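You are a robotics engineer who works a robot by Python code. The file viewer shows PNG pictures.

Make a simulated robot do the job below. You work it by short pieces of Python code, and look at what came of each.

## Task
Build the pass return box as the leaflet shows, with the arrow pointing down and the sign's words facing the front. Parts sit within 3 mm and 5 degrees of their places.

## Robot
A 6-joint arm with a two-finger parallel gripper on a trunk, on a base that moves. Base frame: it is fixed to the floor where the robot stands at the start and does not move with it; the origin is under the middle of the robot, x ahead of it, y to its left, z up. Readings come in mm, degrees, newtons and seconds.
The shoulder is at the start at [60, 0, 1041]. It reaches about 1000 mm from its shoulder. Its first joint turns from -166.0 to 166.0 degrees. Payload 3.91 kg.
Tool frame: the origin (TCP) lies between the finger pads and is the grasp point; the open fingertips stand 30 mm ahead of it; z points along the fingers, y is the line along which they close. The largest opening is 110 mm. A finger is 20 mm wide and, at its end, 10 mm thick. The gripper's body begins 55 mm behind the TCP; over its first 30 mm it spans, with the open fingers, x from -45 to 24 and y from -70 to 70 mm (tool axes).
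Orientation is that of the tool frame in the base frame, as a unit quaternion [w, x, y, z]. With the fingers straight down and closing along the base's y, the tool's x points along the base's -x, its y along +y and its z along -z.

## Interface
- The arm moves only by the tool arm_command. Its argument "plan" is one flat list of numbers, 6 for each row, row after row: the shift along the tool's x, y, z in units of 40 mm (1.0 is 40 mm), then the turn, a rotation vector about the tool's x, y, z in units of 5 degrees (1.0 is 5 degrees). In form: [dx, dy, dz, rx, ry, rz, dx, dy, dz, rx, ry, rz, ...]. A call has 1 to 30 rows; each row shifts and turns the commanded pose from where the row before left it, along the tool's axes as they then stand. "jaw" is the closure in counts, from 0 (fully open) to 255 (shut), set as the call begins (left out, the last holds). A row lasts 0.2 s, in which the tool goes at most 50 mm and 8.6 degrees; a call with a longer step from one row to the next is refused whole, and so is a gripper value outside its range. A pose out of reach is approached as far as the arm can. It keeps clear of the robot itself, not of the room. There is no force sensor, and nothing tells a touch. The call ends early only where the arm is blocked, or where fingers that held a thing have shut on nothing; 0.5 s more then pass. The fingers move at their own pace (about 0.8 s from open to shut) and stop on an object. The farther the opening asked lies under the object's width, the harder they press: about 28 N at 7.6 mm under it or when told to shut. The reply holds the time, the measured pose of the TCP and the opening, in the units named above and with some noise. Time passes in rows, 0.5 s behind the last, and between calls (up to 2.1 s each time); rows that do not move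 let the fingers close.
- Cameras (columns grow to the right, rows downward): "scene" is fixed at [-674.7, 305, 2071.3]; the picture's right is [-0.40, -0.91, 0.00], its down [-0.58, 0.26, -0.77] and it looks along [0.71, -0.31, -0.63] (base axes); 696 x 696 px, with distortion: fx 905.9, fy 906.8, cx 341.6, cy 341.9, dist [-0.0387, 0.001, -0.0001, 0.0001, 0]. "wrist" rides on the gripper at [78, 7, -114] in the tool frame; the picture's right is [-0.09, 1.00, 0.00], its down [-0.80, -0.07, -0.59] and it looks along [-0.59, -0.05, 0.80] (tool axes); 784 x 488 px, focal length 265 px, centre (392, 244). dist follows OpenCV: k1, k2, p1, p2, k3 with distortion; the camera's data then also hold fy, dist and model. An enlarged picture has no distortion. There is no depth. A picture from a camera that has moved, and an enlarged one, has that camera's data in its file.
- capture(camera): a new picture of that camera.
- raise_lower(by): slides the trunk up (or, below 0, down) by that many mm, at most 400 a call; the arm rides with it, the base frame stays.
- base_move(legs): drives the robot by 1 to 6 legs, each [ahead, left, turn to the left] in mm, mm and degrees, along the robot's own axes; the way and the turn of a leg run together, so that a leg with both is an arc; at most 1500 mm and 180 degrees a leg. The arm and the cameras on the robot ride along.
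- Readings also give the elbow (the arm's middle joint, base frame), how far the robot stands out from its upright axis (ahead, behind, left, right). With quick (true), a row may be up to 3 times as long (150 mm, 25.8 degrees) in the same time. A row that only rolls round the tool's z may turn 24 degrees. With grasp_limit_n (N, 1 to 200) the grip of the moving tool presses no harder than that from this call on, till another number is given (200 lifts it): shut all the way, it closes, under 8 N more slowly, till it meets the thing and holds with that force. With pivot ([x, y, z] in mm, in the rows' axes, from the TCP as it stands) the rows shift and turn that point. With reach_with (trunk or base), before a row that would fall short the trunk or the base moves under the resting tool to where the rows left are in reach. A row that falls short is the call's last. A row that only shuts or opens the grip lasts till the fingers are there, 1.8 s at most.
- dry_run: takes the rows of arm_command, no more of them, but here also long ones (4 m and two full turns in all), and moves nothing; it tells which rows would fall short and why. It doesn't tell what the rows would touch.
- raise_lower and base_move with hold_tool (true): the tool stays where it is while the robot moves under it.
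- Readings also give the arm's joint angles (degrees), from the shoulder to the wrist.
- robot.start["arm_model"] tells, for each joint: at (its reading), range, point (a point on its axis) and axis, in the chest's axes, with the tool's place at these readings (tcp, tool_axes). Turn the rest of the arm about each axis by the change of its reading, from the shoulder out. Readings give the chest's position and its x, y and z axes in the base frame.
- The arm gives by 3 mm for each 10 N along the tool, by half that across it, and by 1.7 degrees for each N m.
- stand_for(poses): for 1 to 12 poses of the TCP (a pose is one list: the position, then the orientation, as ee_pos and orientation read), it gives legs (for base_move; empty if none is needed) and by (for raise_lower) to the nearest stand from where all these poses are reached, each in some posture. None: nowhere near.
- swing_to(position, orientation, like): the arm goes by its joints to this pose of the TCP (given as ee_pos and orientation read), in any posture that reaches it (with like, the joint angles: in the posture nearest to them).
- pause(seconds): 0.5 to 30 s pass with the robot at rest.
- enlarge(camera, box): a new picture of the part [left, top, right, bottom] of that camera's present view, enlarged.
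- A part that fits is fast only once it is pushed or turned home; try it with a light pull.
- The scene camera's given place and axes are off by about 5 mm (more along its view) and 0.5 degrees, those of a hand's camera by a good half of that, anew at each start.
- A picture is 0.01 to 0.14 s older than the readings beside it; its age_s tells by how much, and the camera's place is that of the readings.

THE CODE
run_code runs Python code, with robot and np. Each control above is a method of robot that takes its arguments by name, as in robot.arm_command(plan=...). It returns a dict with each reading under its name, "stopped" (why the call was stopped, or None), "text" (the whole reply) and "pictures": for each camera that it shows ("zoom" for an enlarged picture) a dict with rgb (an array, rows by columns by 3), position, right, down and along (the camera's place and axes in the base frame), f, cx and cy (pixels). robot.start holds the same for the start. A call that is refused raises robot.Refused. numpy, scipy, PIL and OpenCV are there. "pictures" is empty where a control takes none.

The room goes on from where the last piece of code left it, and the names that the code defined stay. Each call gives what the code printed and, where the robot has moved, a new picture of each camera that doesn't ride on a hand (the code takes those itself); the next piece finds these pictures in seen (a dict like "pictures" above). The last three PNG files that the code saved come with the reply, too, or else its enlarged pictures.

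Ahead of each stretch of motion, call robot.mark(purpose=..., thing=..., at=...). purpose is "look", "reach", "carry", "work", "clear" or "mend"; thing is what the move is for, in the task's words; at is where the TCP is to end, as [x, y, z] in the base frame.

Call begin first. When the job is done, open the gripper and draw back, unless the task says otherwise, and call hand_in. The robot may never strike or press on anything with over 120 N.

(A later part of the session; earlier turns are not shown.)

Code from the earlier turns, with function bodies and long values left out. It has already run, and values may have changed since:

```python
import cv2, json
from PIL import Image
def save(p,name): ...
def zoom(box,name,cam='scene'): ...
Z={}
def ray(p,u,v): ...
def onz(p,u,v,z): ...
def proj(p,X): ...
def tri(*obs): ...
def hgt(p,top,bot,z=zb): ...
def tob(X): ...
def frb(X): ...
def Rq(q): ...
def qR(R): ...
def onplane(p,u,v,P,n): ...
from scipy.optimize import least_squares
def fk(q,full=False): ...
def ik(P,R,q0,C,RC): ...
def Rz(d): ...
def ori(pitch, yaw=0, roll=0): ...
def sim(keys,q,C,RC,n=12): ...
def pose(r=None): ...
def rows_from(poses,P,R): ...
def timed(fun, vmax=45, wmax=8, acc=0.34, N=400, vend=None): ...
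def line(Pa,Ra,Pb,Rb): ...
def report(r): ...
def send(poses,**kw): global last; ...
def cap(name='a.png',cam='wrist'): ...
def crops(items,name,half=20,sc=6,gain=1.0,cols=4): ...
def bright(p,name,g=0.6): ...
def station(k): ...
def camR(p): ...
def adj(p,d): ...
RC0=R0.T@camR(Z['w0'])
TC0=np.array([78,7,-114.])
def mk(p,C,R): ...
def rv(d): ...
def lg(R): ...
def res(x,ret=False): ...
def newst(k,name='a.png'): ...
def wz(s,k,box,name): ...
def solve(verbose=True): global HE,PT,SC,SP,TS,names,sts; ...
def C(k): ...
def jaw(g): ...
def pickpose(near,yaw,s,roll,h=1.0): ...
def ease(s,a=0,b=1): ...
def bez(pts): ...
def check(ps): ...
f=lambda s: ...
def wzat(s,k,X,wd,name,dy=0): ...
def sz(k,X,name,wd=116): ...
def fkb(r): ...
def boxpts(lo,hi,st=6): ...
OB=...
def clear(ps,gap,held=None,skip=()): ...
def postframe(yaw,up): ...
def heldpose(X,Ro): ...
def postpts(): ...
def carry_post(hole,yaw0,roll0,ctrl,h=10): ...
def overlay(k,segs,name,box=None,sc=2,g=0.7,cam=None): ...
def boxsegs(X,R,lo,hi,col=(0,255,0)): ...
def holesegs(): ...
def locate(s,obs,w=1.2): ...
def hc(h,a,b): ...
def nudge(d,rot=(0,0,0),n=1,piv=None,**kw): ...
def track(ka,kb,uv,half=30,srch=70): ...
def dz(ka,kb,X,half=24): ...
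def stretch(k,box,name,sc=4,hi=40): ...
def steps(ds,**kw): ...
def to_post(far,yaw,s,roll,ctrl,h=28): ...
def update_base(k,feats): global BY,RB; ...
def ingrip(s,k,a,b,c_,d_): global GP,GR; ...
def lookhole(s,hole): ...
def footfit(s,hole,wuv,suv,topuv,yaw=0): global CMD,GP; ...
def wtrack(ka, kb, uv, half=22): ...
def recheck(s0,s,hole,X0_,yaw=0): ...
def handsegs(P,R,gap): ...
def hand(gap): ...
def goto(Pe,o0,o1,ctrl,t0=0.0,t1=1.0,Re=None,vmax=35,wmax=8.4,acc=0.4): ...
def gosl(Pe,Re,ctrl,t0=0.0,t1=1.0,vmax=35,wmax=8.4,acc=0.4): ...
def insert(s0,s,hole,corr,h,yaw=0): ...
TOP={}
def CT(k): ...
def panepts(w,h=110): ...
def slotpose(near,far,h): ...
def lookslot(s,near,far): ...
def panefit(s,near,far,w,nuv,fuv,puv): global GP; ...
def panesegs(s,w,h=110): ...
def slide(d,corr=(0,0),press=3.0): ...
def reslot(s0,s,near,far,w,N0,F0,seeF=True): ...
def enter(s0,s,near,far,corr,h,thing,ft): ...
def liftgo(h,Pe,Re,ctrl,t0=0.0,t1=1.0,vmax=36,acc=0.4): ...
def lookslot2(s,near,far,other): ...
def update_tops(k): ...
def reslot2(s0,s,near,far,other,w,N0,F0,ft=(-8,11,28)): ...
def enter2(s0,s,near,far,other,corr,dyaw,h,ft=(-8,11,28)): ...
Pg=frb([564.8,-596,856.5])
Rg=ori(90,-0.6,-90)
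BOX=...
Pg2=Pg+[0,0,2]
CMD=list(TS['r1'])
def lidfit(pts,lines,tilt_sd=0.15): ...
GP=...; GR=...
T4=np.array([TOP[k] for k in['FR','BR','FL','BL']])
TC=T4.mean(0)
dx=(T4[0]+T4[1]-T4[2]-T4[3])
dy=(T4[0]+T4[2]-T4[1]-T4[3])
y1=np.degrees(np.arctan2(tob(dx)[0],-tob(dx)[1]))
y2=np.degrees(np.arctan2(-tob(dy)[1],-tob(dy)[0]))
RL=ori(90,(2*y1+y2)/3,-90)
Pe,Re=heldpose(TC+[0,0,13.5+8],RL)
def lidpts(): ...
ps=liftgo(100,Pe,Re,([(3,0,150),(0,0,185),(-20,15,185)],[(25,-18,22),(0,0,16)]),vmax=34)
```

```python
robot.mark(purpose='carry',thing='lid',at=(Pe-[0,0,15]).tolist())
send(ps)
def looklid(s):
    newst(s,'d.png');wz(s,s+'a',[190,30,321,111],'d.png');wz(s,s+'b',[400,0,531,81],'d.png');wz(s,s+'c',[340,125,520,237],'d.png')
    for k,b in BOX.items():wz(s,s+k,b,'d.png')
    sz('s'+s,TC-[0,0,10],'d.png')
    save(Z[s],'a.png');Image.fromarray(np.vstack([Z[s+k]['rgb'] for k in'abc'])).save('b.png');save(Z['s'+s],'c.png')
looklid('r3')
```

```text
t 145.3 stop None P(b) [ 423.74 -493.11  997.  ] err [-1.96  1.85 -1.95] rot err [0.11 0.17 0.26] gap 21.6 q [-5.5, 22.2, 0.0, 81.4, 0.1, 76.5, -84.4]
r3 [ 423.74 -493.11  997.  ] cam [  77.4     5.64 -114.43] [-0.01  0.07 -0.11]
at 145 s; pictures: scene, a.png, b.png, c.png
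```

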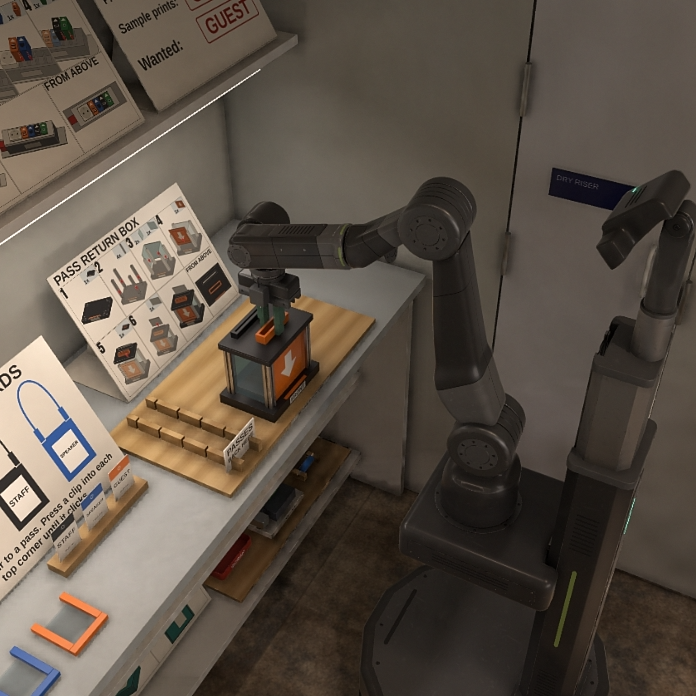

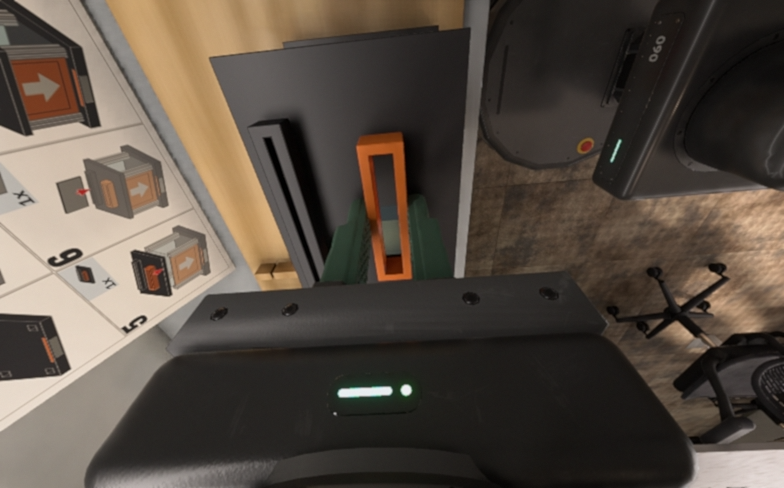

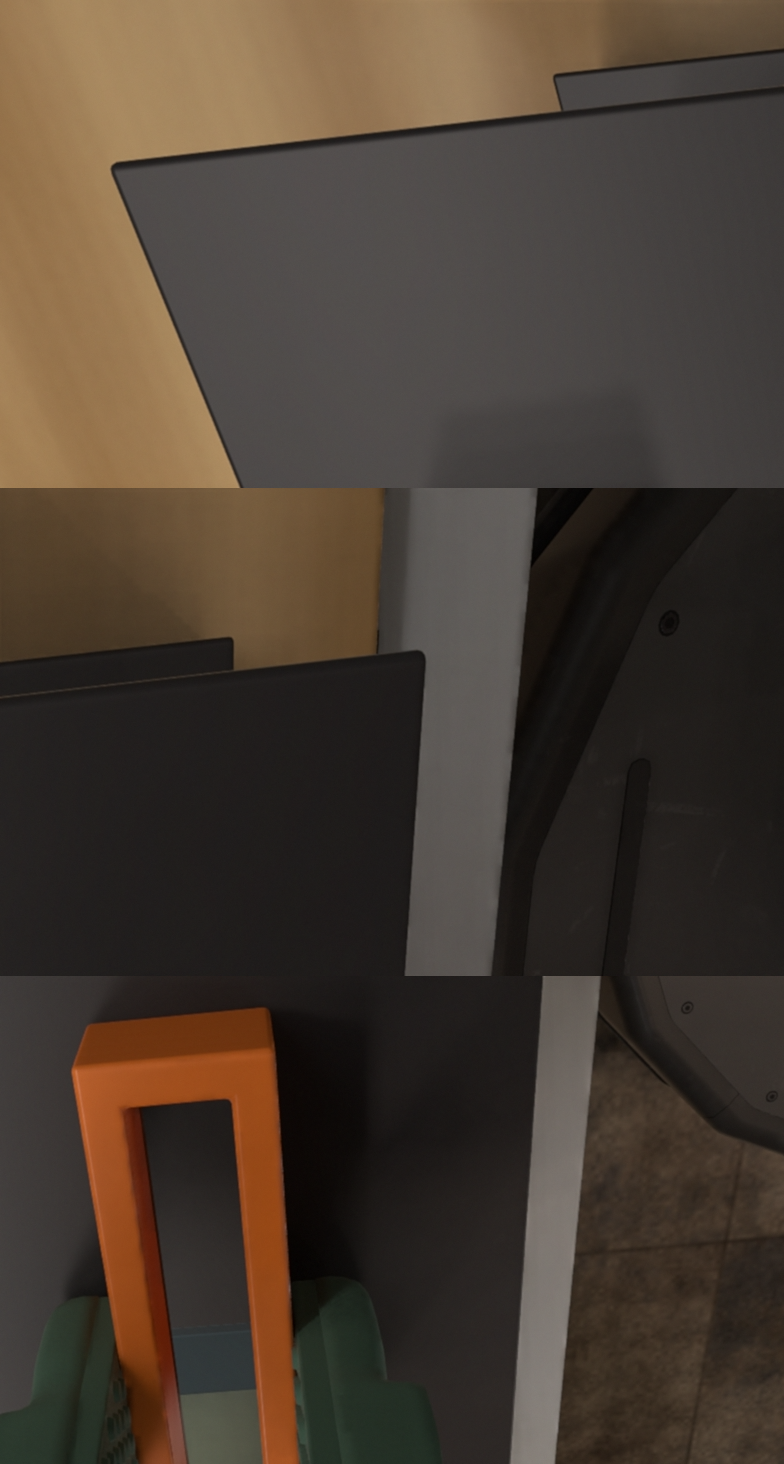

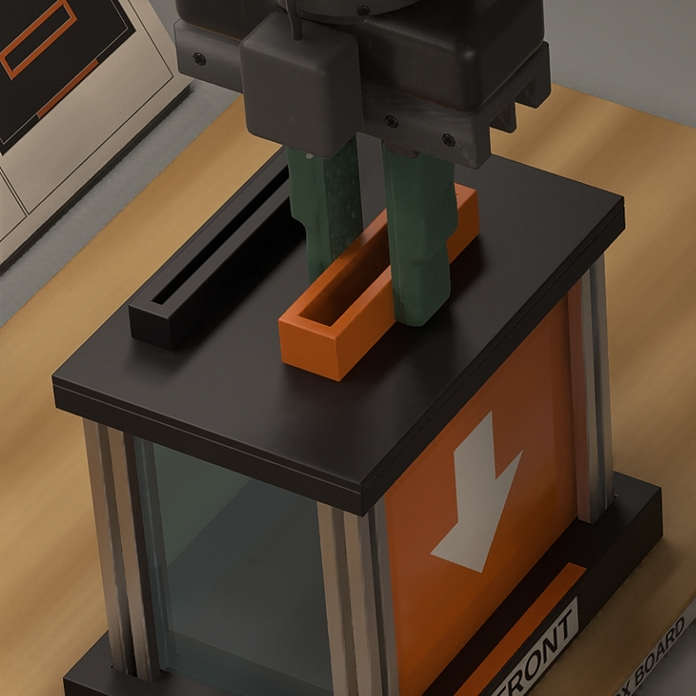

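```python
bFR=onz(C('m1o'),272,113.5,832.2);bBR=(onz(C('o1o'),454,95.5,832.2)+onz(C('m1n'),260,17,832.2))/2;print(tob(bFR),tob(bBR),tob(onz(C('m1n'),260,17,832.2)),tob(PT['bFR']),tob(PT['bBR']))
LP=frb([684,-450,799]);LN=frb([262,-6,-143.]);LN/=np.linalg.norm(LN)
def leafobs(s):
    out=[]
    for k in['L1','L2']:
        g0=cv2.cvtColor(Z['r0'+k]['rgb'],cv2.COLOR_RGB2GRAY);g1=cv2.cvtColor(Z[s+k]['rgb'],cv2.COLOR_RGB2GRAY)
        for (u,v) in cv2.goodFeaturesToTrack(g0,40,0.05,40)[:,0]:
            X=onplane(C('r0'+k),u,v,LP,LN);xb=tob(X)
            if not(xb[2]>806 and xb[1]<-335):continue
            P,R=CMD;g=proj(mk(Z[s+k],P+R@(TC0+HE[:3]),R@rv(HE[3:])@RC0),X)
            if min(u,v,*g)<40 or max(u,g[0])>744 or max(v,g[1])>448:continue
            t=cv2.getRectSubPix(g0,(31,31),(float(u),float(v)));im=cv2.getRectSubPix(g1,(71,71),(float(g[0]),float(g[1])))
            m=cv2.matchTemplate(im,t,cv2.TM_CCOEFF_NORMED);_,sc,_,(x,y)=cv2.minMaxLoc(m)
            if sc<0.93 or not(0<x<40 and 0<y<40):continue
            sub=lambda p,q,r:(p-r)/(2*(p-2*q+r))
            out.append((s+k,X,g[0]+x-20+sub(*m[y,x-1:x+2]),g[1]+y-20+sub(*m[y-1:y+2,x])))
    return out
def lidloc(s,base,scene):
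    lo=leafobs(s);cs=C('s'+s);off=frb([0.2,-0.25,0])
    def f(d):
        P,R=CMD[0]+d[:3],CMD[1]@rv(d[3:]);cam=lambda k:mk(Z[k],P+R@(TC0+HE[:3]),R@rv(HE[3:])@RC0)
        r=[(proj(cam(k),X)-(u,v))/1.0 for k,X,u,v in base]+[(proj(cs,P+R@(GP+GR@np.array(X,float))-off)-uv)/1.0 for X,uv in scene]
        r+=[(proj(cam(k),X)-(u,v))/1.5 for k,X,u,v in lo]
        return np.concatenate(r+[d[:3]/2,d[3:]/0.25])
    q=least_squares(f,np.zeros(6),loss='soft_l1');n=2*(len(base)+len(scene));P,R=TS[s]=(CMD[0]+q.x[:3],CMD[1]@rv(q.x[3:]))
    o=tob(P+R@GP-TC)-[0,0,13.5];e=tob(lg(R@GR@RL.T))
    print(len(lo),'leaf rms',np.std(q.fun[n:-6]),'res',q.fun[:n],'\nlid offset',o,'rot',e);return o,e
bs=[('r3a',bBR,553,74.5),('r3b',bFR,233.5,148.5)];ss=[((-83,58,0),(360,485)),((83,58,0),(624.5,197.5)),((-83,-58,0),(51,373)),((-44,26,-18),(335,337)),((-44,4,-18),(278,318))]
lidloc('r3',bs,[]);lidloc('r3',[],ss);o,e=lidloc('r3',bs,ss)
def lidsegs(s): P,R=TS[s];return boxsegs(P+R@GP-frb([0.2,-0.25,0]),R@GR,(-83,-58,0),(83,58,13.5))
overlay('sr3',lidsegs('r3'),'a.png',[20,100,680,560],1.8,g=0.55)
```

```text
[ 375.06 -584.31  832.2 ] [ 504.37 -586.11  832.2 ] [ 504.29 -586.12  832.2 ] [ 375.42 -584.38  832.47] [ 504.69 -586.16  832.06]
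16 leaf rms 0.12261989293483641 res [-0.14 -1.12 -0.05  0.57] 
lid offset [-1.31  1.66  6.63] rot [-0.03  0.09  0.26]
16 leaf rms 0.21073778514601502 res [-0.12 -2.05 -0.34 -2.16  1.48  1.14  0.77  1.64 -0.7   0.6 ] 
lid offset [-1.11  2.25  7.36] rot [-0.05  0.23  0.15]
16 leaf rms 0.1401235615120418 res [ 0.91 -1.83 -0.26 -0.2   0.77 -2.53 -0.3  -2.64  2.09  0.96  1.41  1.26 -0.11  0.27] 
lid offset [-0.93  1.77  7.1 ] rot [-0.04  0.21  0.25]
at 145 s; pictures: a.png
```

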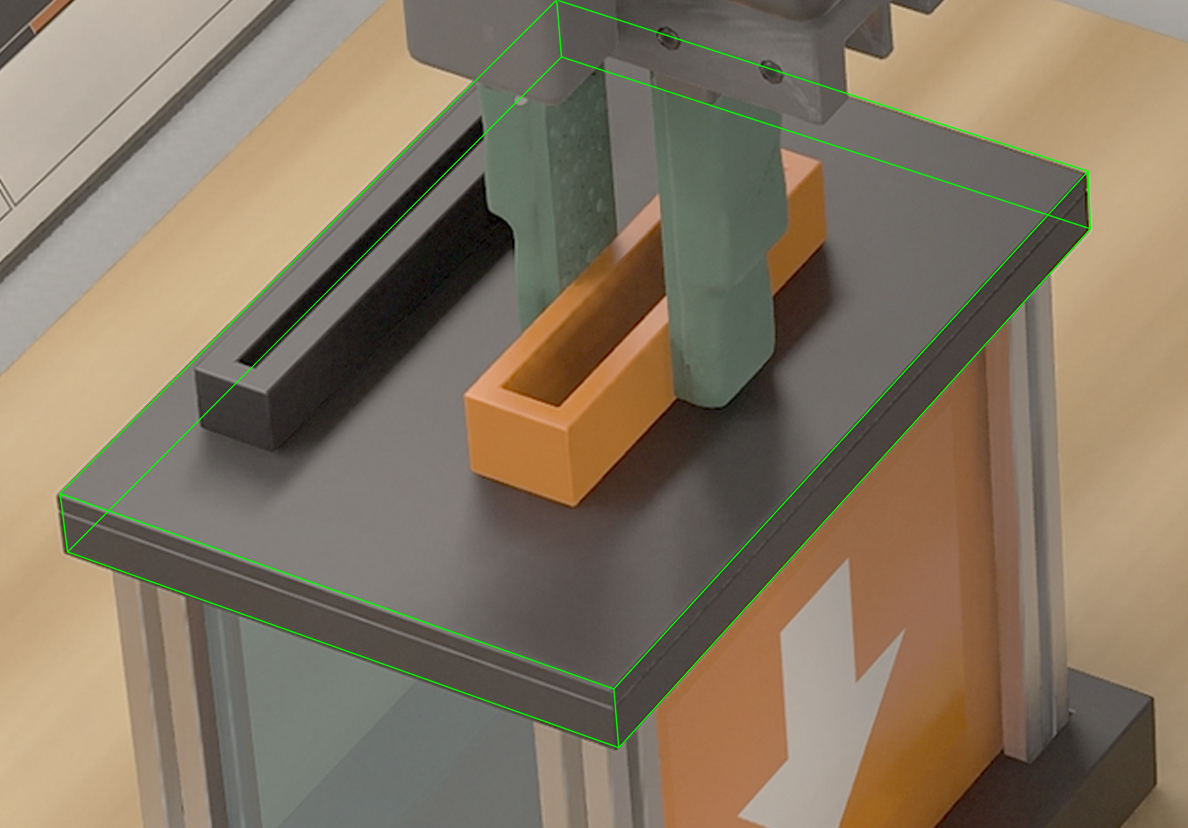

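```python
def relid(s):
    looklid(s);b2=[];s2=[]
    for k,X,u,v in bs:
        kk=s+k[2:];P,R=CMD
        d,m=track(k,kk,(u,v-4),12,30);b2.append((kk,X,u+d[0],v+d[1]));print(d,round(m,2),end='; ')
    for X,uv in ss:
        d,m=track('sr3','s'+s,uv,14,50);print(d,round(m,2),end='; ')
        if m>0.8:s2.append((X,np.array(uv)+d))
    print();lidloc(s,b2,[]);return lidloc(s,b2,s2)
CMD=list(TS['r3'])
nudge((1.05,-1.75,-4.6),(0,-0.12,-0.2),n=2,piv=GP)
o,e=relid('r4')
```

```text
t 145.9 stop None P(b) [ 425.94 -494.84  993.5 ] err [0.07 0.09 0.03] rot err [ 0.29 -0.24 -0.2 ] gap 21.6 q [-5.0, 22.5, 0.0, 81.6, 0.3, 75.6, -84.4]
r4 [ 425.94 -494.84  993.5 ] cam [  77.71    7.03 -114.78] [-0.09 -0.17 -0.01]
[ 9.49 18.14] 0.99; [18.41  6.7 ] 0.99; [-2.84  3.14] 0.95; [0.68 7.  ] 0.99; [-0.14  0.1 ] 1.0; [-0.43  3.33] 0.96; [-0.37  2.74] 0.99; 
37 leaf rms 0.15417112466268207 res [ 0.06 -1.08 -0.18  0.53] 
lid offset [ 0.57 -0.58  3.1 ] rot [ 0.21 -0.22 -0.24]
37 leaf rms 0.15926169379971583 res [ 0.62 -1.49 -0.37  0.03  0.69 -2.21 -0.58 -2.74  1.74  0.97  0.83  1.42 -0.3   0.39] 
lid offset [ 0.76 -0.51  3.36] rot [ 0.21 -0.16 -0.25]
at 146 s; pictures: scene, a.png, b.png, c.png
```

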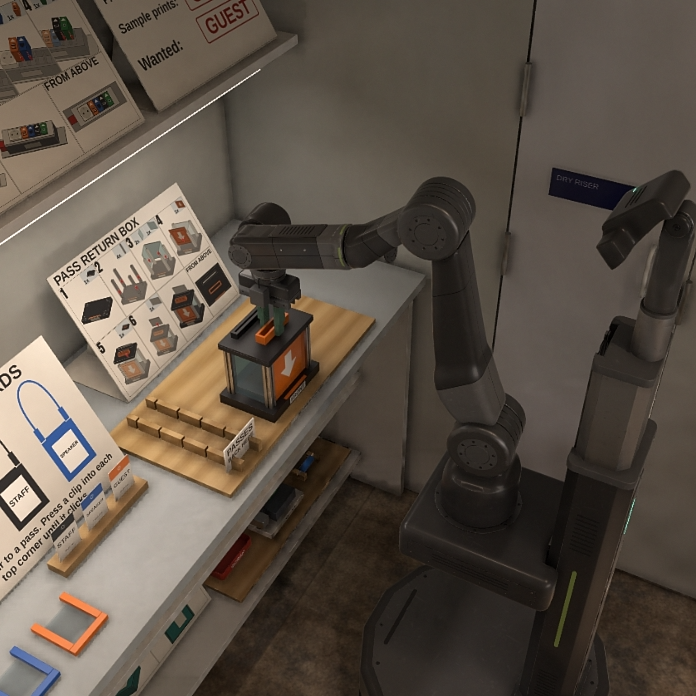

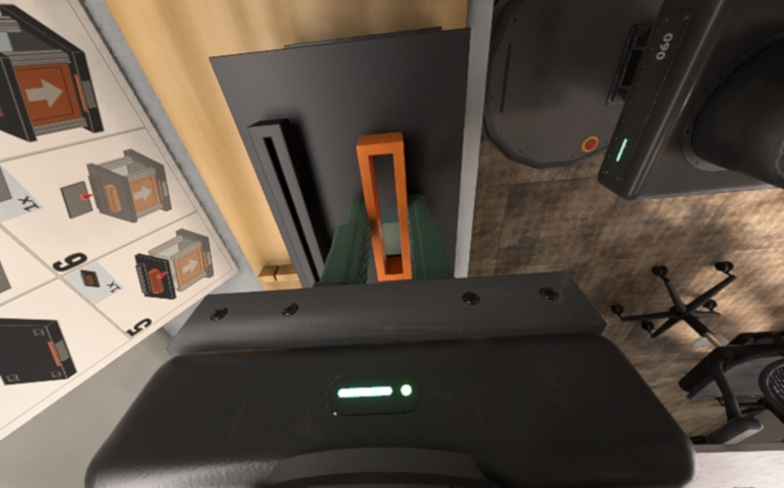

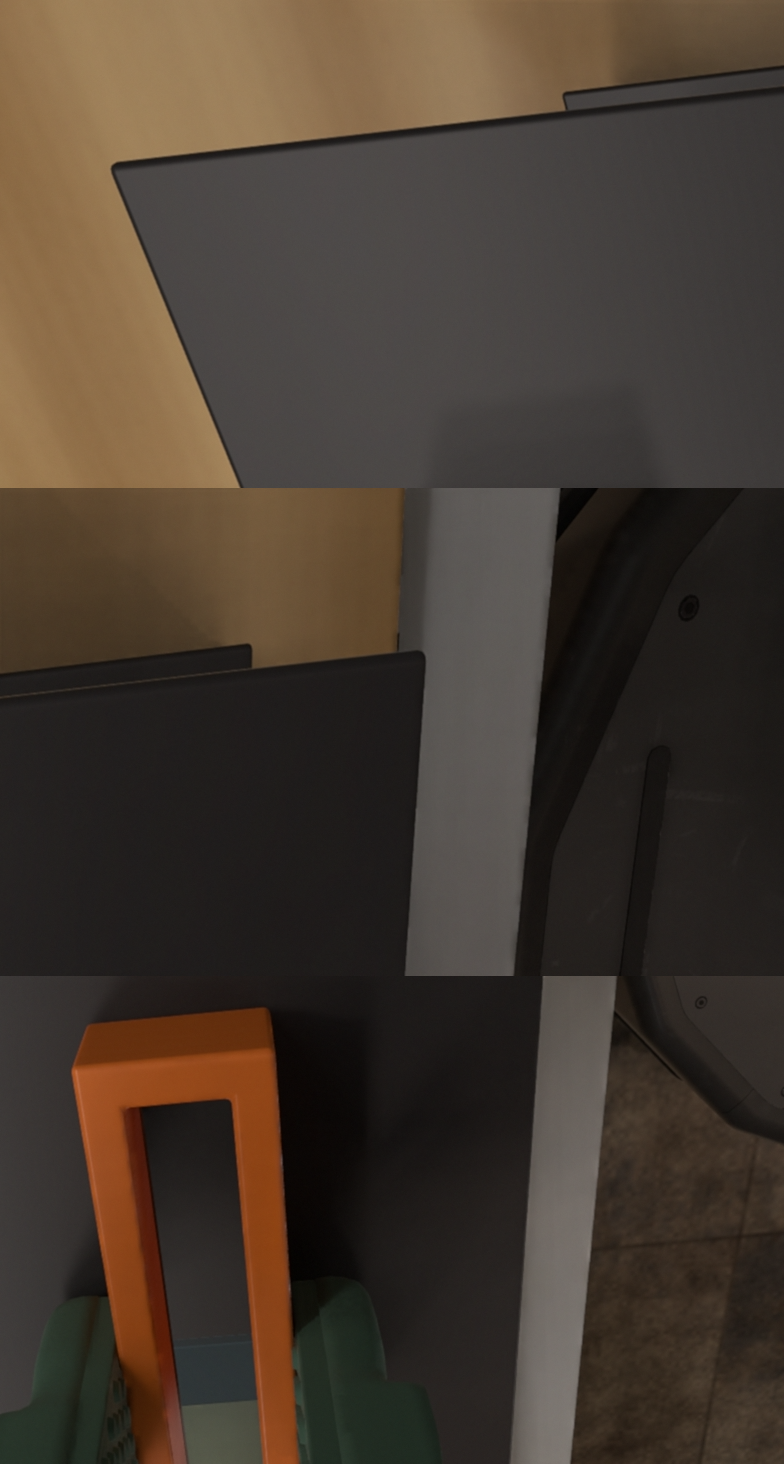

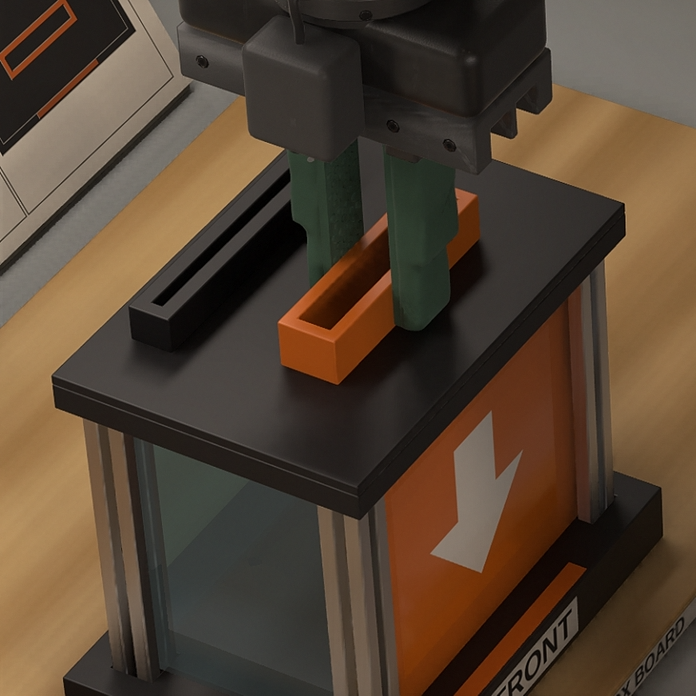

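```python
P,R=CMD;c=P+R@GP;Q=rv(frb([-0.15,0.12,0.18]));P1=c+Q@(P-c)+frb([-0.5,0.4,-1.2])
send([(P1,Q@R),(P1-[0,0,5.6],Q@R)])
def relid(s):
    looklid(s);s2=[]
    for X,uv in ss:
        d,m=track('sr3','s'+s,uv,14,60);print(d,round(m,2),end='; ')
        if m>0.8:s2.append((X,np.array(uv)+d))
    print();return lidloc(s,[],s2)
o,e=relid('r5')
```

```text
t 146.6 stop None P(b) [ 424.44 -495.95  988.5 ] err [-1.   -1.46  1.8 ] rot err [ 0.55 -0.05 -0.07] gap 21.6 q [-5.0, 22.8, 0.0, 82.2, 0.3, 74.9, -85.0]
r5 [ 424.44 -495.95  988.5 ] cam [  77.08    5.76 -113.68] [ 0.09 -0.03 -0.25]
[ 2.12 17.26] 0.92; [ 0.98 19.36] 0.99; [ 3.73 16.86] 0.99; [ 3.12 18.09] 0.99; [ 3.09 18.05] 1.0; 
36 leaf rms 0.21520768938517254 res [ 0.14 -1.61 -0.52 -2.45  1.23  1.31  0.23  1.68 -0.98  0.55] 
lid offset [ 0.16 -0.03 -2.3 ] rot [0.13 0.05 0.19]
at 147 s; pictures: scene, a.png, b.png, c.png
```

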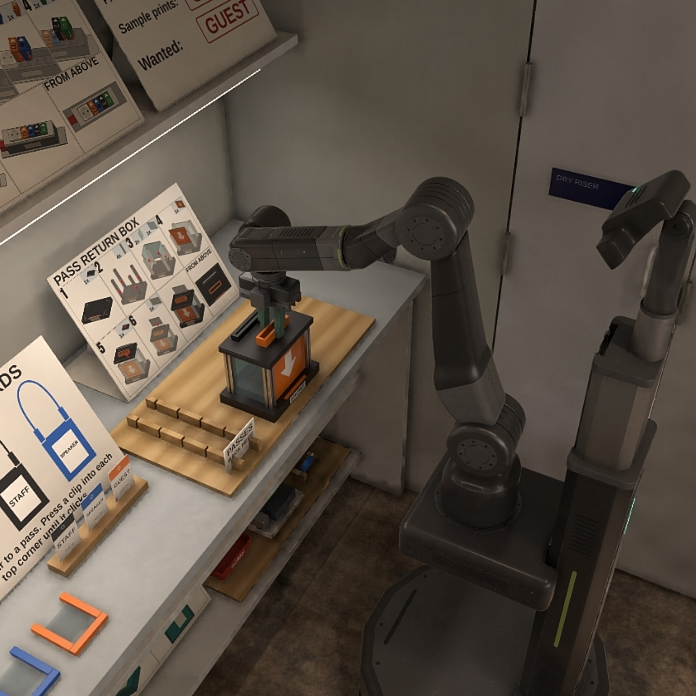

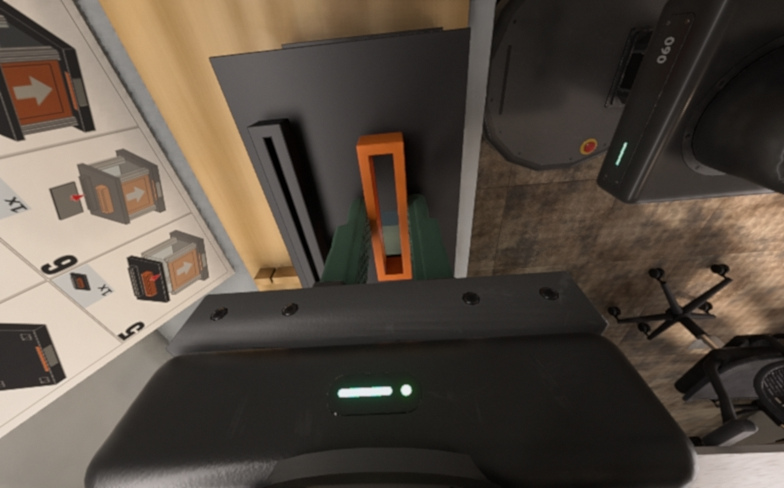

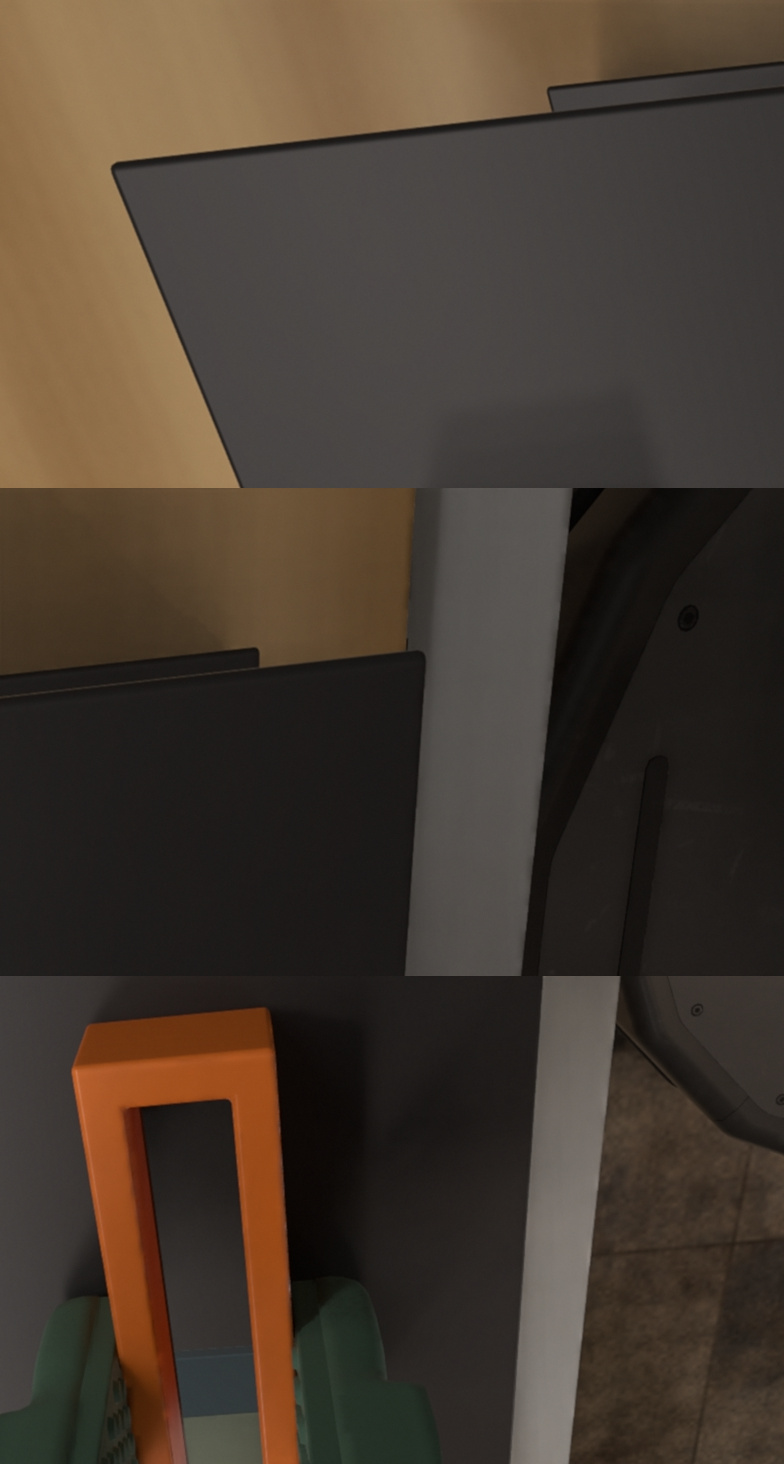

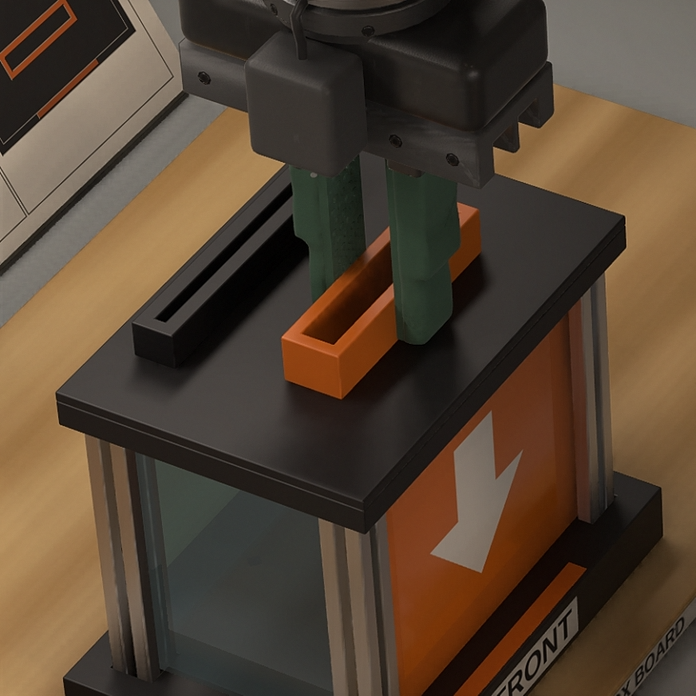

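```python
robot.mark(purpose='work',thing='lid',at=(CMD[0]-[0,0,7]).tolist())
steps([(0,0,-4.5),(0,0,-4.5),(0,0,-4)])
o,e=relid('r6')
```

```text
t 147.5 stop None P(b) [ 425.93 -496.48  982.9 ] err [ 0.49 -1.99  9.2 ] rot err [ 0.35 -0.15  0.13] gap 21.6 q [-5.1, 23.3, 0.0, 82.7, 0.1, 73.9, -84.7]
r6 [ 425.93 -496.48  982.9 ] cam [  76.35    5.98 -112.71] [ 0.1  -0.07 -0.03]
[ 2.79 33.15] 0.96; [ 0.98 33.29] 0.99; [ 4.82 32.25] 0.99; [ 3.29 33.55] 0.96; [ 3.15 33.75] 0.98; 
numpy/_core/_methods.py:222: RuntimeWarning: Degrees of freedom <= 0 for slice
  ret = _var(a, axis=axis, dtype=dtype, out=out, ddof=ddof,
numpy/_core/_methods.py:180: RuntimeWarning: invalid value encountered in divide
  arrmean = um.true_divide(arrmean, div, out=arrmean,
numpy/_core/_methods.py:214: RuntimeWarning: invalid value encountered in scalar divide
  ret = ret.dtype.type(ret / rcount)
0 leaf rms nan res [-0.67 -1.57 -0.22 -0.64  1.14  0.35  0.48  1.98 -0.42  0.32] 
lid offset [ 0.35  0.03 -8.69] rot [ 0.1  -0.13  0.05]
at 148 s; pictures: scene, a.png, b.png, c.png
```

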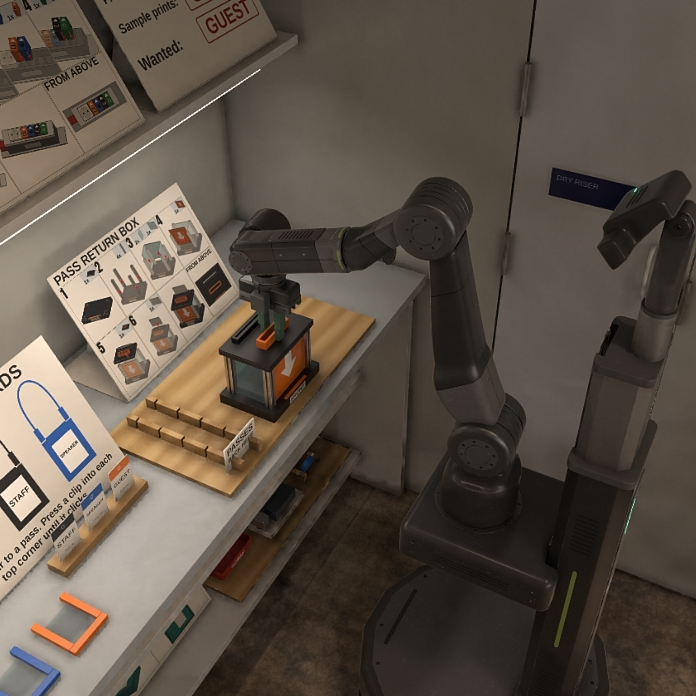

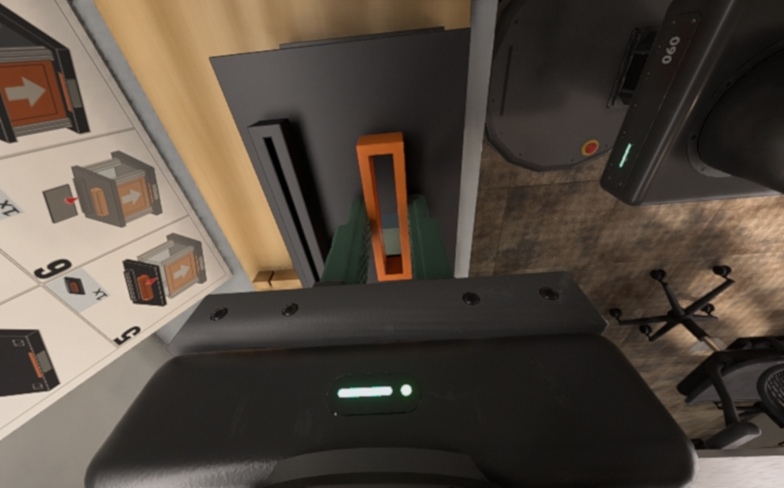

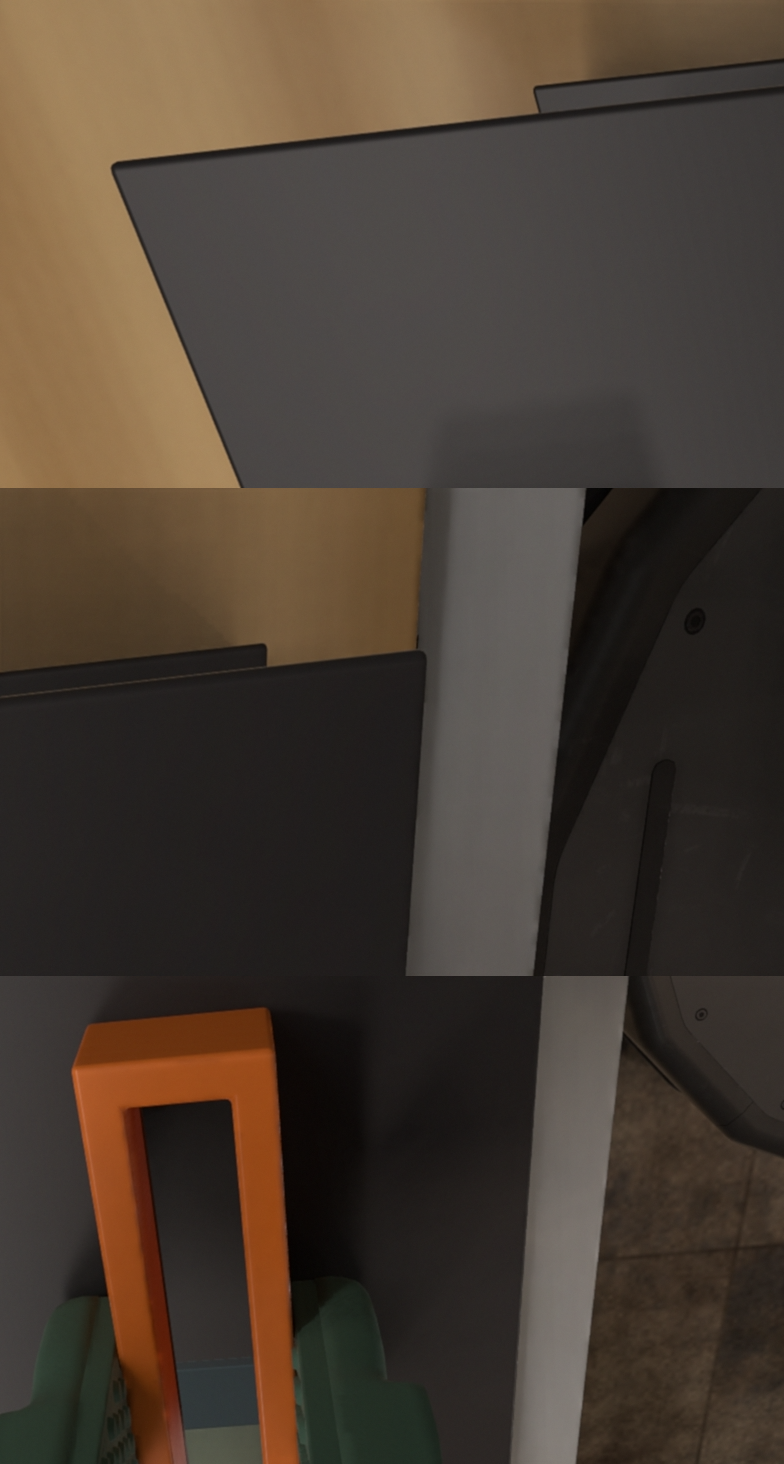

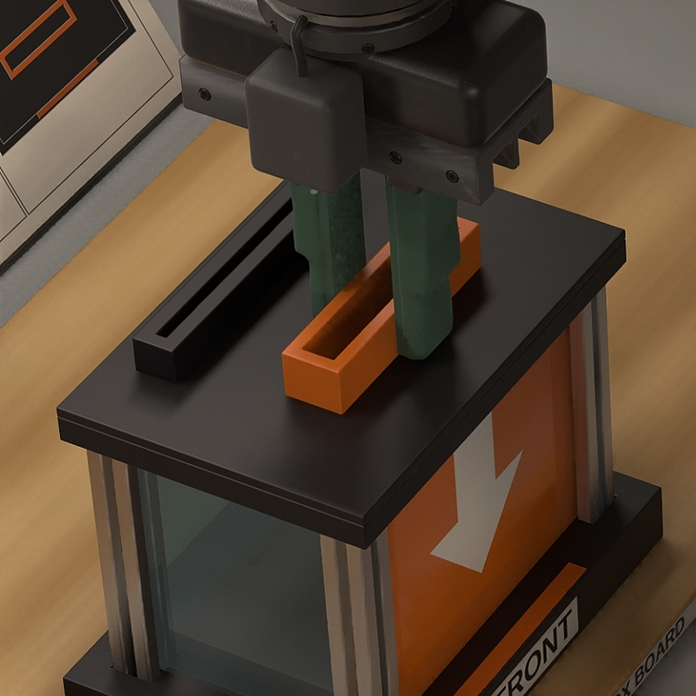

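```python
wz('r6','r6s',[210,105,341,186],'d.png')
for n,obs in dict(BL=[('w4c',154,78),('a2a',17,155),('lid',128,371.5)],FL=[('w4c',155,94.5),('a2a',19,165.5),('lid',137,375)],BR=[('w4c',529,66.5),('a2a',319,95),('lid',283,221),('r1a',142,305)],FR=[('w4c',529.5,82.5),('a2a',321,106.5),('lid',291,224),('r1a',162,304)]).items():
    X,e=tri(*[(C(k),u,v) for k,u,v in obs]);print(n,tob(X),e,(X-frb([579.8,-595.95,823.6]))@ori(90,-0.65,-90))
robot.mark(purpose='clear',thing='lid',at=(CMD[0]+[0,0,40]).tolist())
steps([(0,0,6),(0,0,0)],jaw=jaw(32))
OB['lid']=((381,-580,935),(500,-411,950));OB['chute']=((414,-540,935),(437,-451,968));OB['sholder']=((470,-553,935),(489,-440,964))
Pg=frb([388.8,-291,881]);Rg=ori(90,-0.5,-90)
ps=gosl(Pg,Rg,([(0,0,45),(0,30,45)],[(3,-40,150),(0,0,100),(0,0,50)]),0.15,0.85,vmax=38);check(ps);clear(ps,32)
print(np.array([tob(p) for p,_ in ps]));bright(Z['r6s'],'d.png')
```

```text
BL [ 619.96 -545.99  837.76] [0.17, 0.53, 0.55] [-50.42 -39.59 -14.16]
FL [ 616.17 -545.92  837.69] [0.36, 0.06, 0.41] [-50.44 -35.8  -14.09]
BR [ 619.18 -646.85  837.82] [0.1, 0.3, 0.17, 0.21] [ 50.45 -39.96 -14.22]
FR [ 615.33 -646.7   837.72] [0.08, 0.08, 0.38, 0.36] [ 50.34 -36.11 -14.12]
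t 148.4 stop None P(b) [ 425.25 -495.56  982.4 ] err [-0.19 -1.07  2.7 ] rot err [ 0.35 -0.15  0.13] gap 32.4 q [-5.1, 23.2, 0.0, 82.8, 0.1, 73.9, -84.8]
10 rows; q min [-31.11  20.18  80.24  -0.13  58.45 -84.41   0.  ] max [ -5.39  30.11  91.36   0.03  78.96 -58.99   0.  ] step [4.72 2.66 2.46 0.03 5.15 4.68 0.  ]
every row is in reach
{('hand', 'wF'): (11.5, 0), ('hand', 'lid'): (4.4, 0), ('hand', 'chute'): (3.8, 1), ('hand', 'sholder'): (18.5, 0), ('hand', 'sign'): (13.6, 8), ('hand', 'rail2'): (15.0, 9)}
[[ 425.29 -492.39  994.29]
 [ 422.12 -470.65 1012.47]
 [ 415.58 -434.63 1016.95]
 [ 408.59 -398.49 1013.39]
 [ 401.76 -363.49 1003.59]
 [ 395.64 -331.41  986.36]
 [ 391.15 -306.39  959.75]
 [ 389.13 -293.63  925.29]
 [ 388.81 -291.1   895.81]
 [ 388.8  -291.    881.  ]]
at 148 s; pictures: scene, d.png
```

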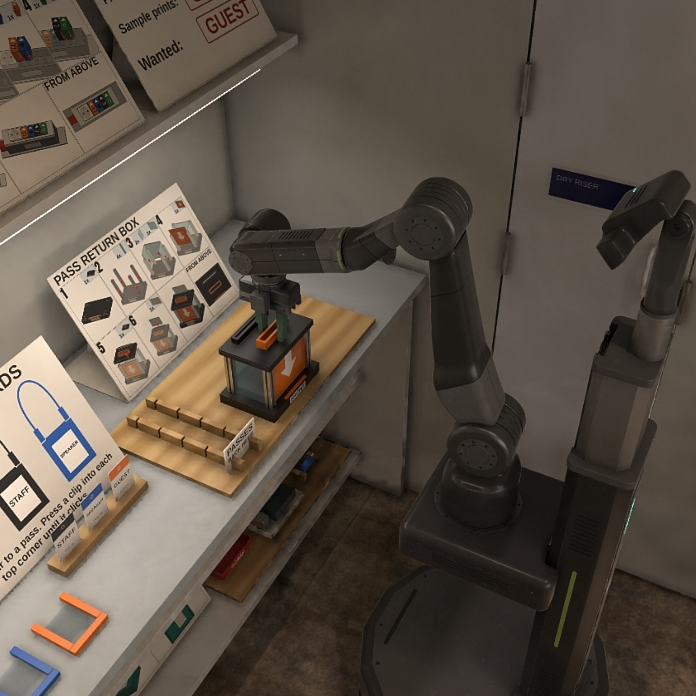

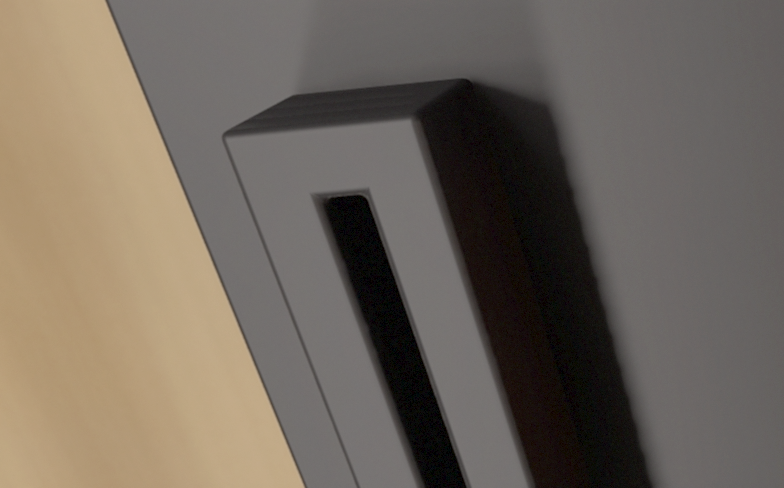

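```python
robot.mark(purpose='reach',thing='sign',at=Pg.tolist())
CMD[0]=CMD[0]+[0,0,1.0]
ps=gosl(Pg,Rg,([(0,0,45),(0,20,45)],[(3,-40,150),(0,0,100),(0,0,50)]),0.15,0.85,vmax=38)
send(ps)
newst('t1','d.png');wz('t1','t1a',[130,20,570,294],'a.png');wz('t1','t1b',[315,70,446,151],'b.png');sz('st12',TC-[0,0,10],'c.png')
```

```text
t 151.2 stop None P(b) [ 389.6  -288.78  882.1 ] err [0.8  2.22 1.1 ] rot err [ 0.15 -0.05 -0.12] gap 32.4 q [-31.3, 30.0, 0.0, 91.2, 0.1, 58.6, -58.6]
t1 [ 389.6  -288.78  882.1 ] cam [  78.18    6.38 -114.52] [ 0.15 -0.17  0.01]
at 151 s; pictures: scene, a.png, b.png, c.png
```

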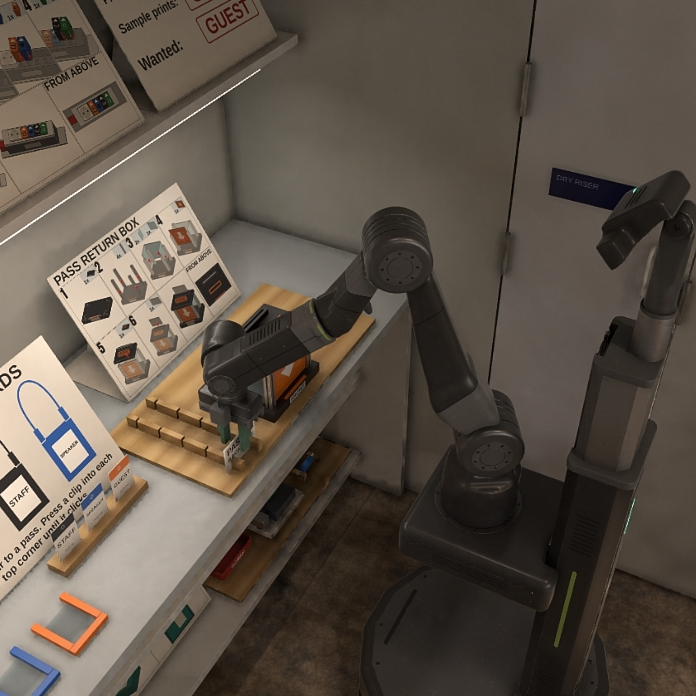

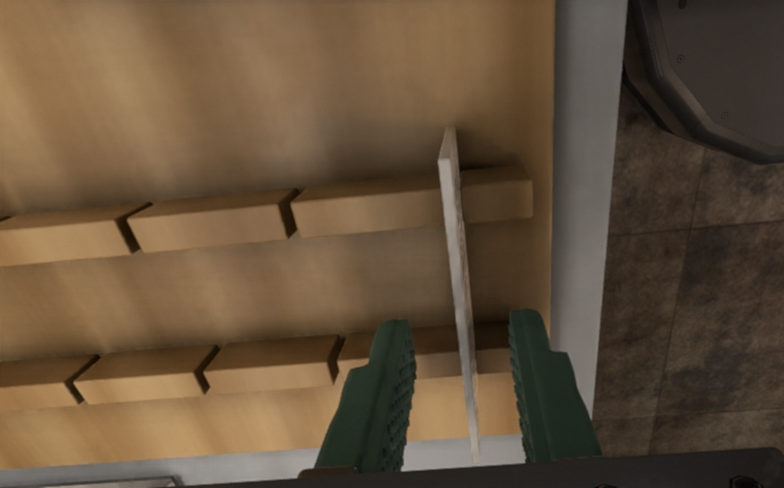

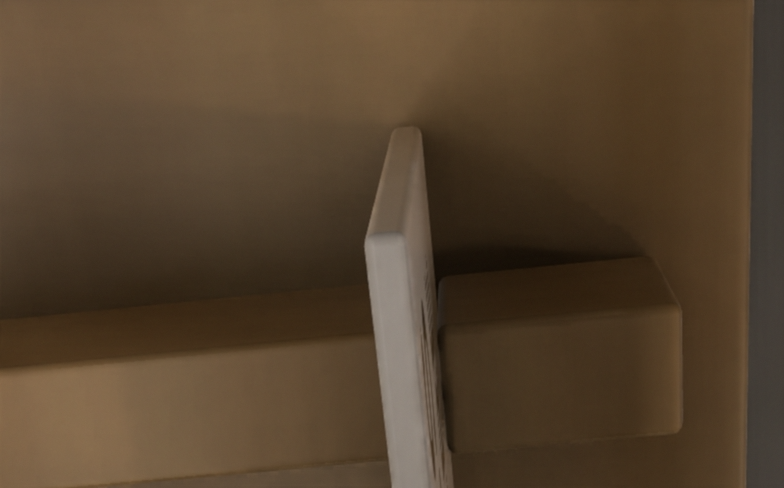

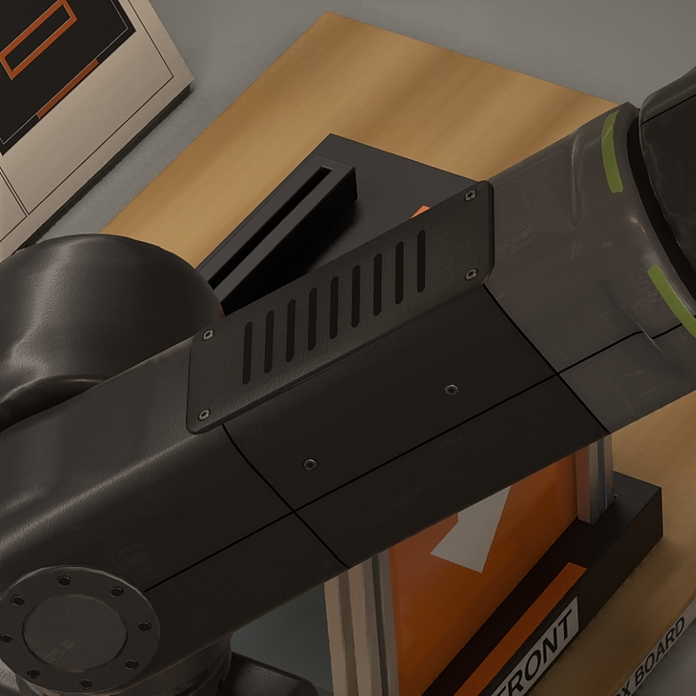

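```python
locate('t1',[('t1b',np.r_[PT['gR'][:2],870.2],383,234),('t1a',np.r_[PT['gL'][:2],870.2],477,461)],w=3)
P,R=TS['t1']
for k,uv,z in [('t1b',(383,234),870.2),('t1a',(477,461),870.2),('t1b',(405,126),810.5)]:
    X=onz(C(k),*uv,z);print(tob(X),(X-P)@R)
for k,a,b in [('b1a',(535,91),(510,372)),('d1a',(710,73),(638,360)),('n1a',(746,96),(618,369))]:print(np.linalg.norm(onz(C(k),*a,870.2)-onz(C(k),*b,870.2)))
c=(onz(C('t1b'),405,126,810.5)-P)@R
CMD=list(TS['t1'])
nudge((-0.8*c[1]-0.2,0,0),-0.5*tob(lg(R@Rg.T)),jaw=255)
GP=np.array([c[0]-49.8,0,c[2]]);GR=np.eye(3)
LIDC=TC+[0,0,4.4];SLOT=LIDC+RL@np.array([0,-37.9,-14.1]);print(tob(SLOT))
Pe,Re=heldpose(SLOT+[0,0,8],RL)
OB.pop('sign')
ps=liftgo(36,Pe,Re,([(0,0,100),(5,0,180),(25,-15,215)],[(-25,50,35),(0,0,22)]),vmax=36);check(ps);clear(ps,3,panepts(100,60),skip=('rail1','rail2'))
print(np.array([tob(p) for p,_ in ps]))
```

```text
res [ 0.07 -1.45 -0.5  -0.05] true-ee [ 0.51 -1.62 -0.  ] true-cmd [1.31 0.6  1.1 ] [ 0.04 -0.09 -0.16]
[ 388.06 -349.68  870.2 ] [59.31  1.38 11.85]
[ 388.57 -251.3   870.2 ] [-39.07   2.01  11.92]
[ 388.06 -349.71  810.5 ] [59.38  1.48 71.55]
99.19047286109854
99.50794086718221
98.61726172940017
t 152.0 stop None P(b) [ 387.06 -290.73  882.  ] err [-1.67 -0.33 -0.1 ] rot err [ 0.13 -0.01 -0.04] gap 1.7 q [-31.3, 29.8, 0.0, 91.6, 0.1, 58.4, -58.6]
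[ 478.66 -496.05  963.1 ]
12 rows; q min [-31.1   21.02  65.93   0.06  60.69 -84.44   0.  ] max [ -5.37  28.76  90.4    0.1   88.69 -58.93   0.  ] step [4.31 2.32 4.11 0.01 5.5  4.29 0.  ]
every row is in reach
{('held', 'board'): (4.7, 0), ('held', 'sholder'): (7.1, 11), ('held', 'lid'): (21.1, 11)}
[[ 388.73 -290.4   896.42]
 [ 388.75 -290.4   925.06]
 [ 389.84 -290.92  960.84]
 [ 393.19 -294.24  996.3 ]
 [ 400.22 -304.66 1029.65]
 [ 411.7  -326.5  1055.14]
 [ 425.34 -356.57 1068.5 ]
 [ 439.04 -389.31 1072.79]
 [ 452.41 -422.46 1071.24]
 [ 465.5  -455.12 1064.83]
 [ 475.64 -479.51 1054.09]
 [ 478.79 -486.47 1042.65]]
at 152 s; pictures: scene
```

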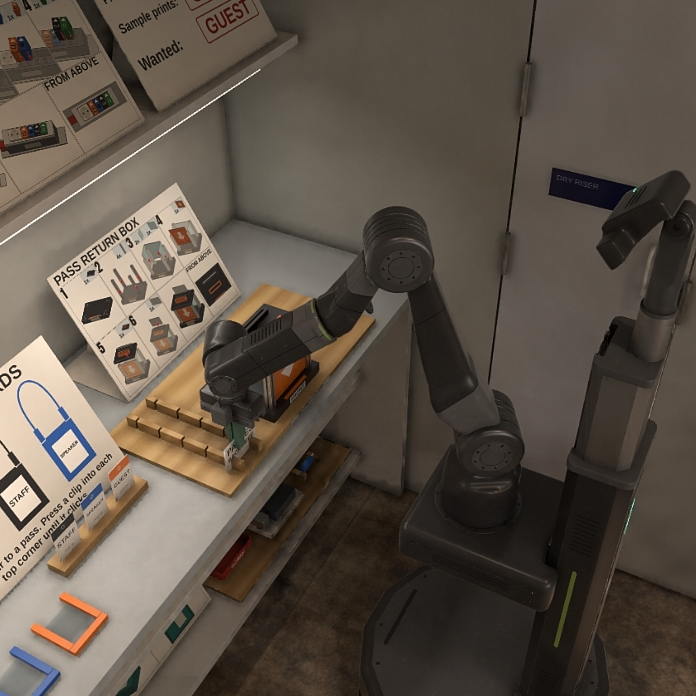

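```python
robot.mark(purpose='carry',thing='sign',at=(Pe-[0,0,20]).tolist())
send(ps)
def looksign(s):
    newst(s,'d.png');wz(s,s+'n',[315,65,446,146],'d.png');wz(s,s+'w',[320,20,600,270],'d.png');wz(s,s+'f',[320,135,451,216],'d.png');sz('s'+s,TC+[0,0,15],'d.png')
    Image.fromarray((255*(np.vstack([Z[s+k]['rgb'] for k in'nf'])/255.)**0.7).astype(np.uint8)).save('a.png');bright(Z[s+'w'],'b.png',0.7);save(Z['s'+s],'c.png')
looksign('u1')
```

```text
t 155.4 stop None P(b) [ 474.82 -489.62 1041.  ] err [-3.97 -3.15 -1.65] rot err [ 0.15 -0.05  0.17] gap 1.7 q [-5.3, 27.1, 0.0, 67.6, 0.1, 85.3, -84.5]
u1 [ 474.82 -489.62 1041.  ] cam [  77.65    5.6  -113.11] [ 0.1  -0.11  0.07]
at 155 s; pictures: scene, a.png, b.png, c.png
```

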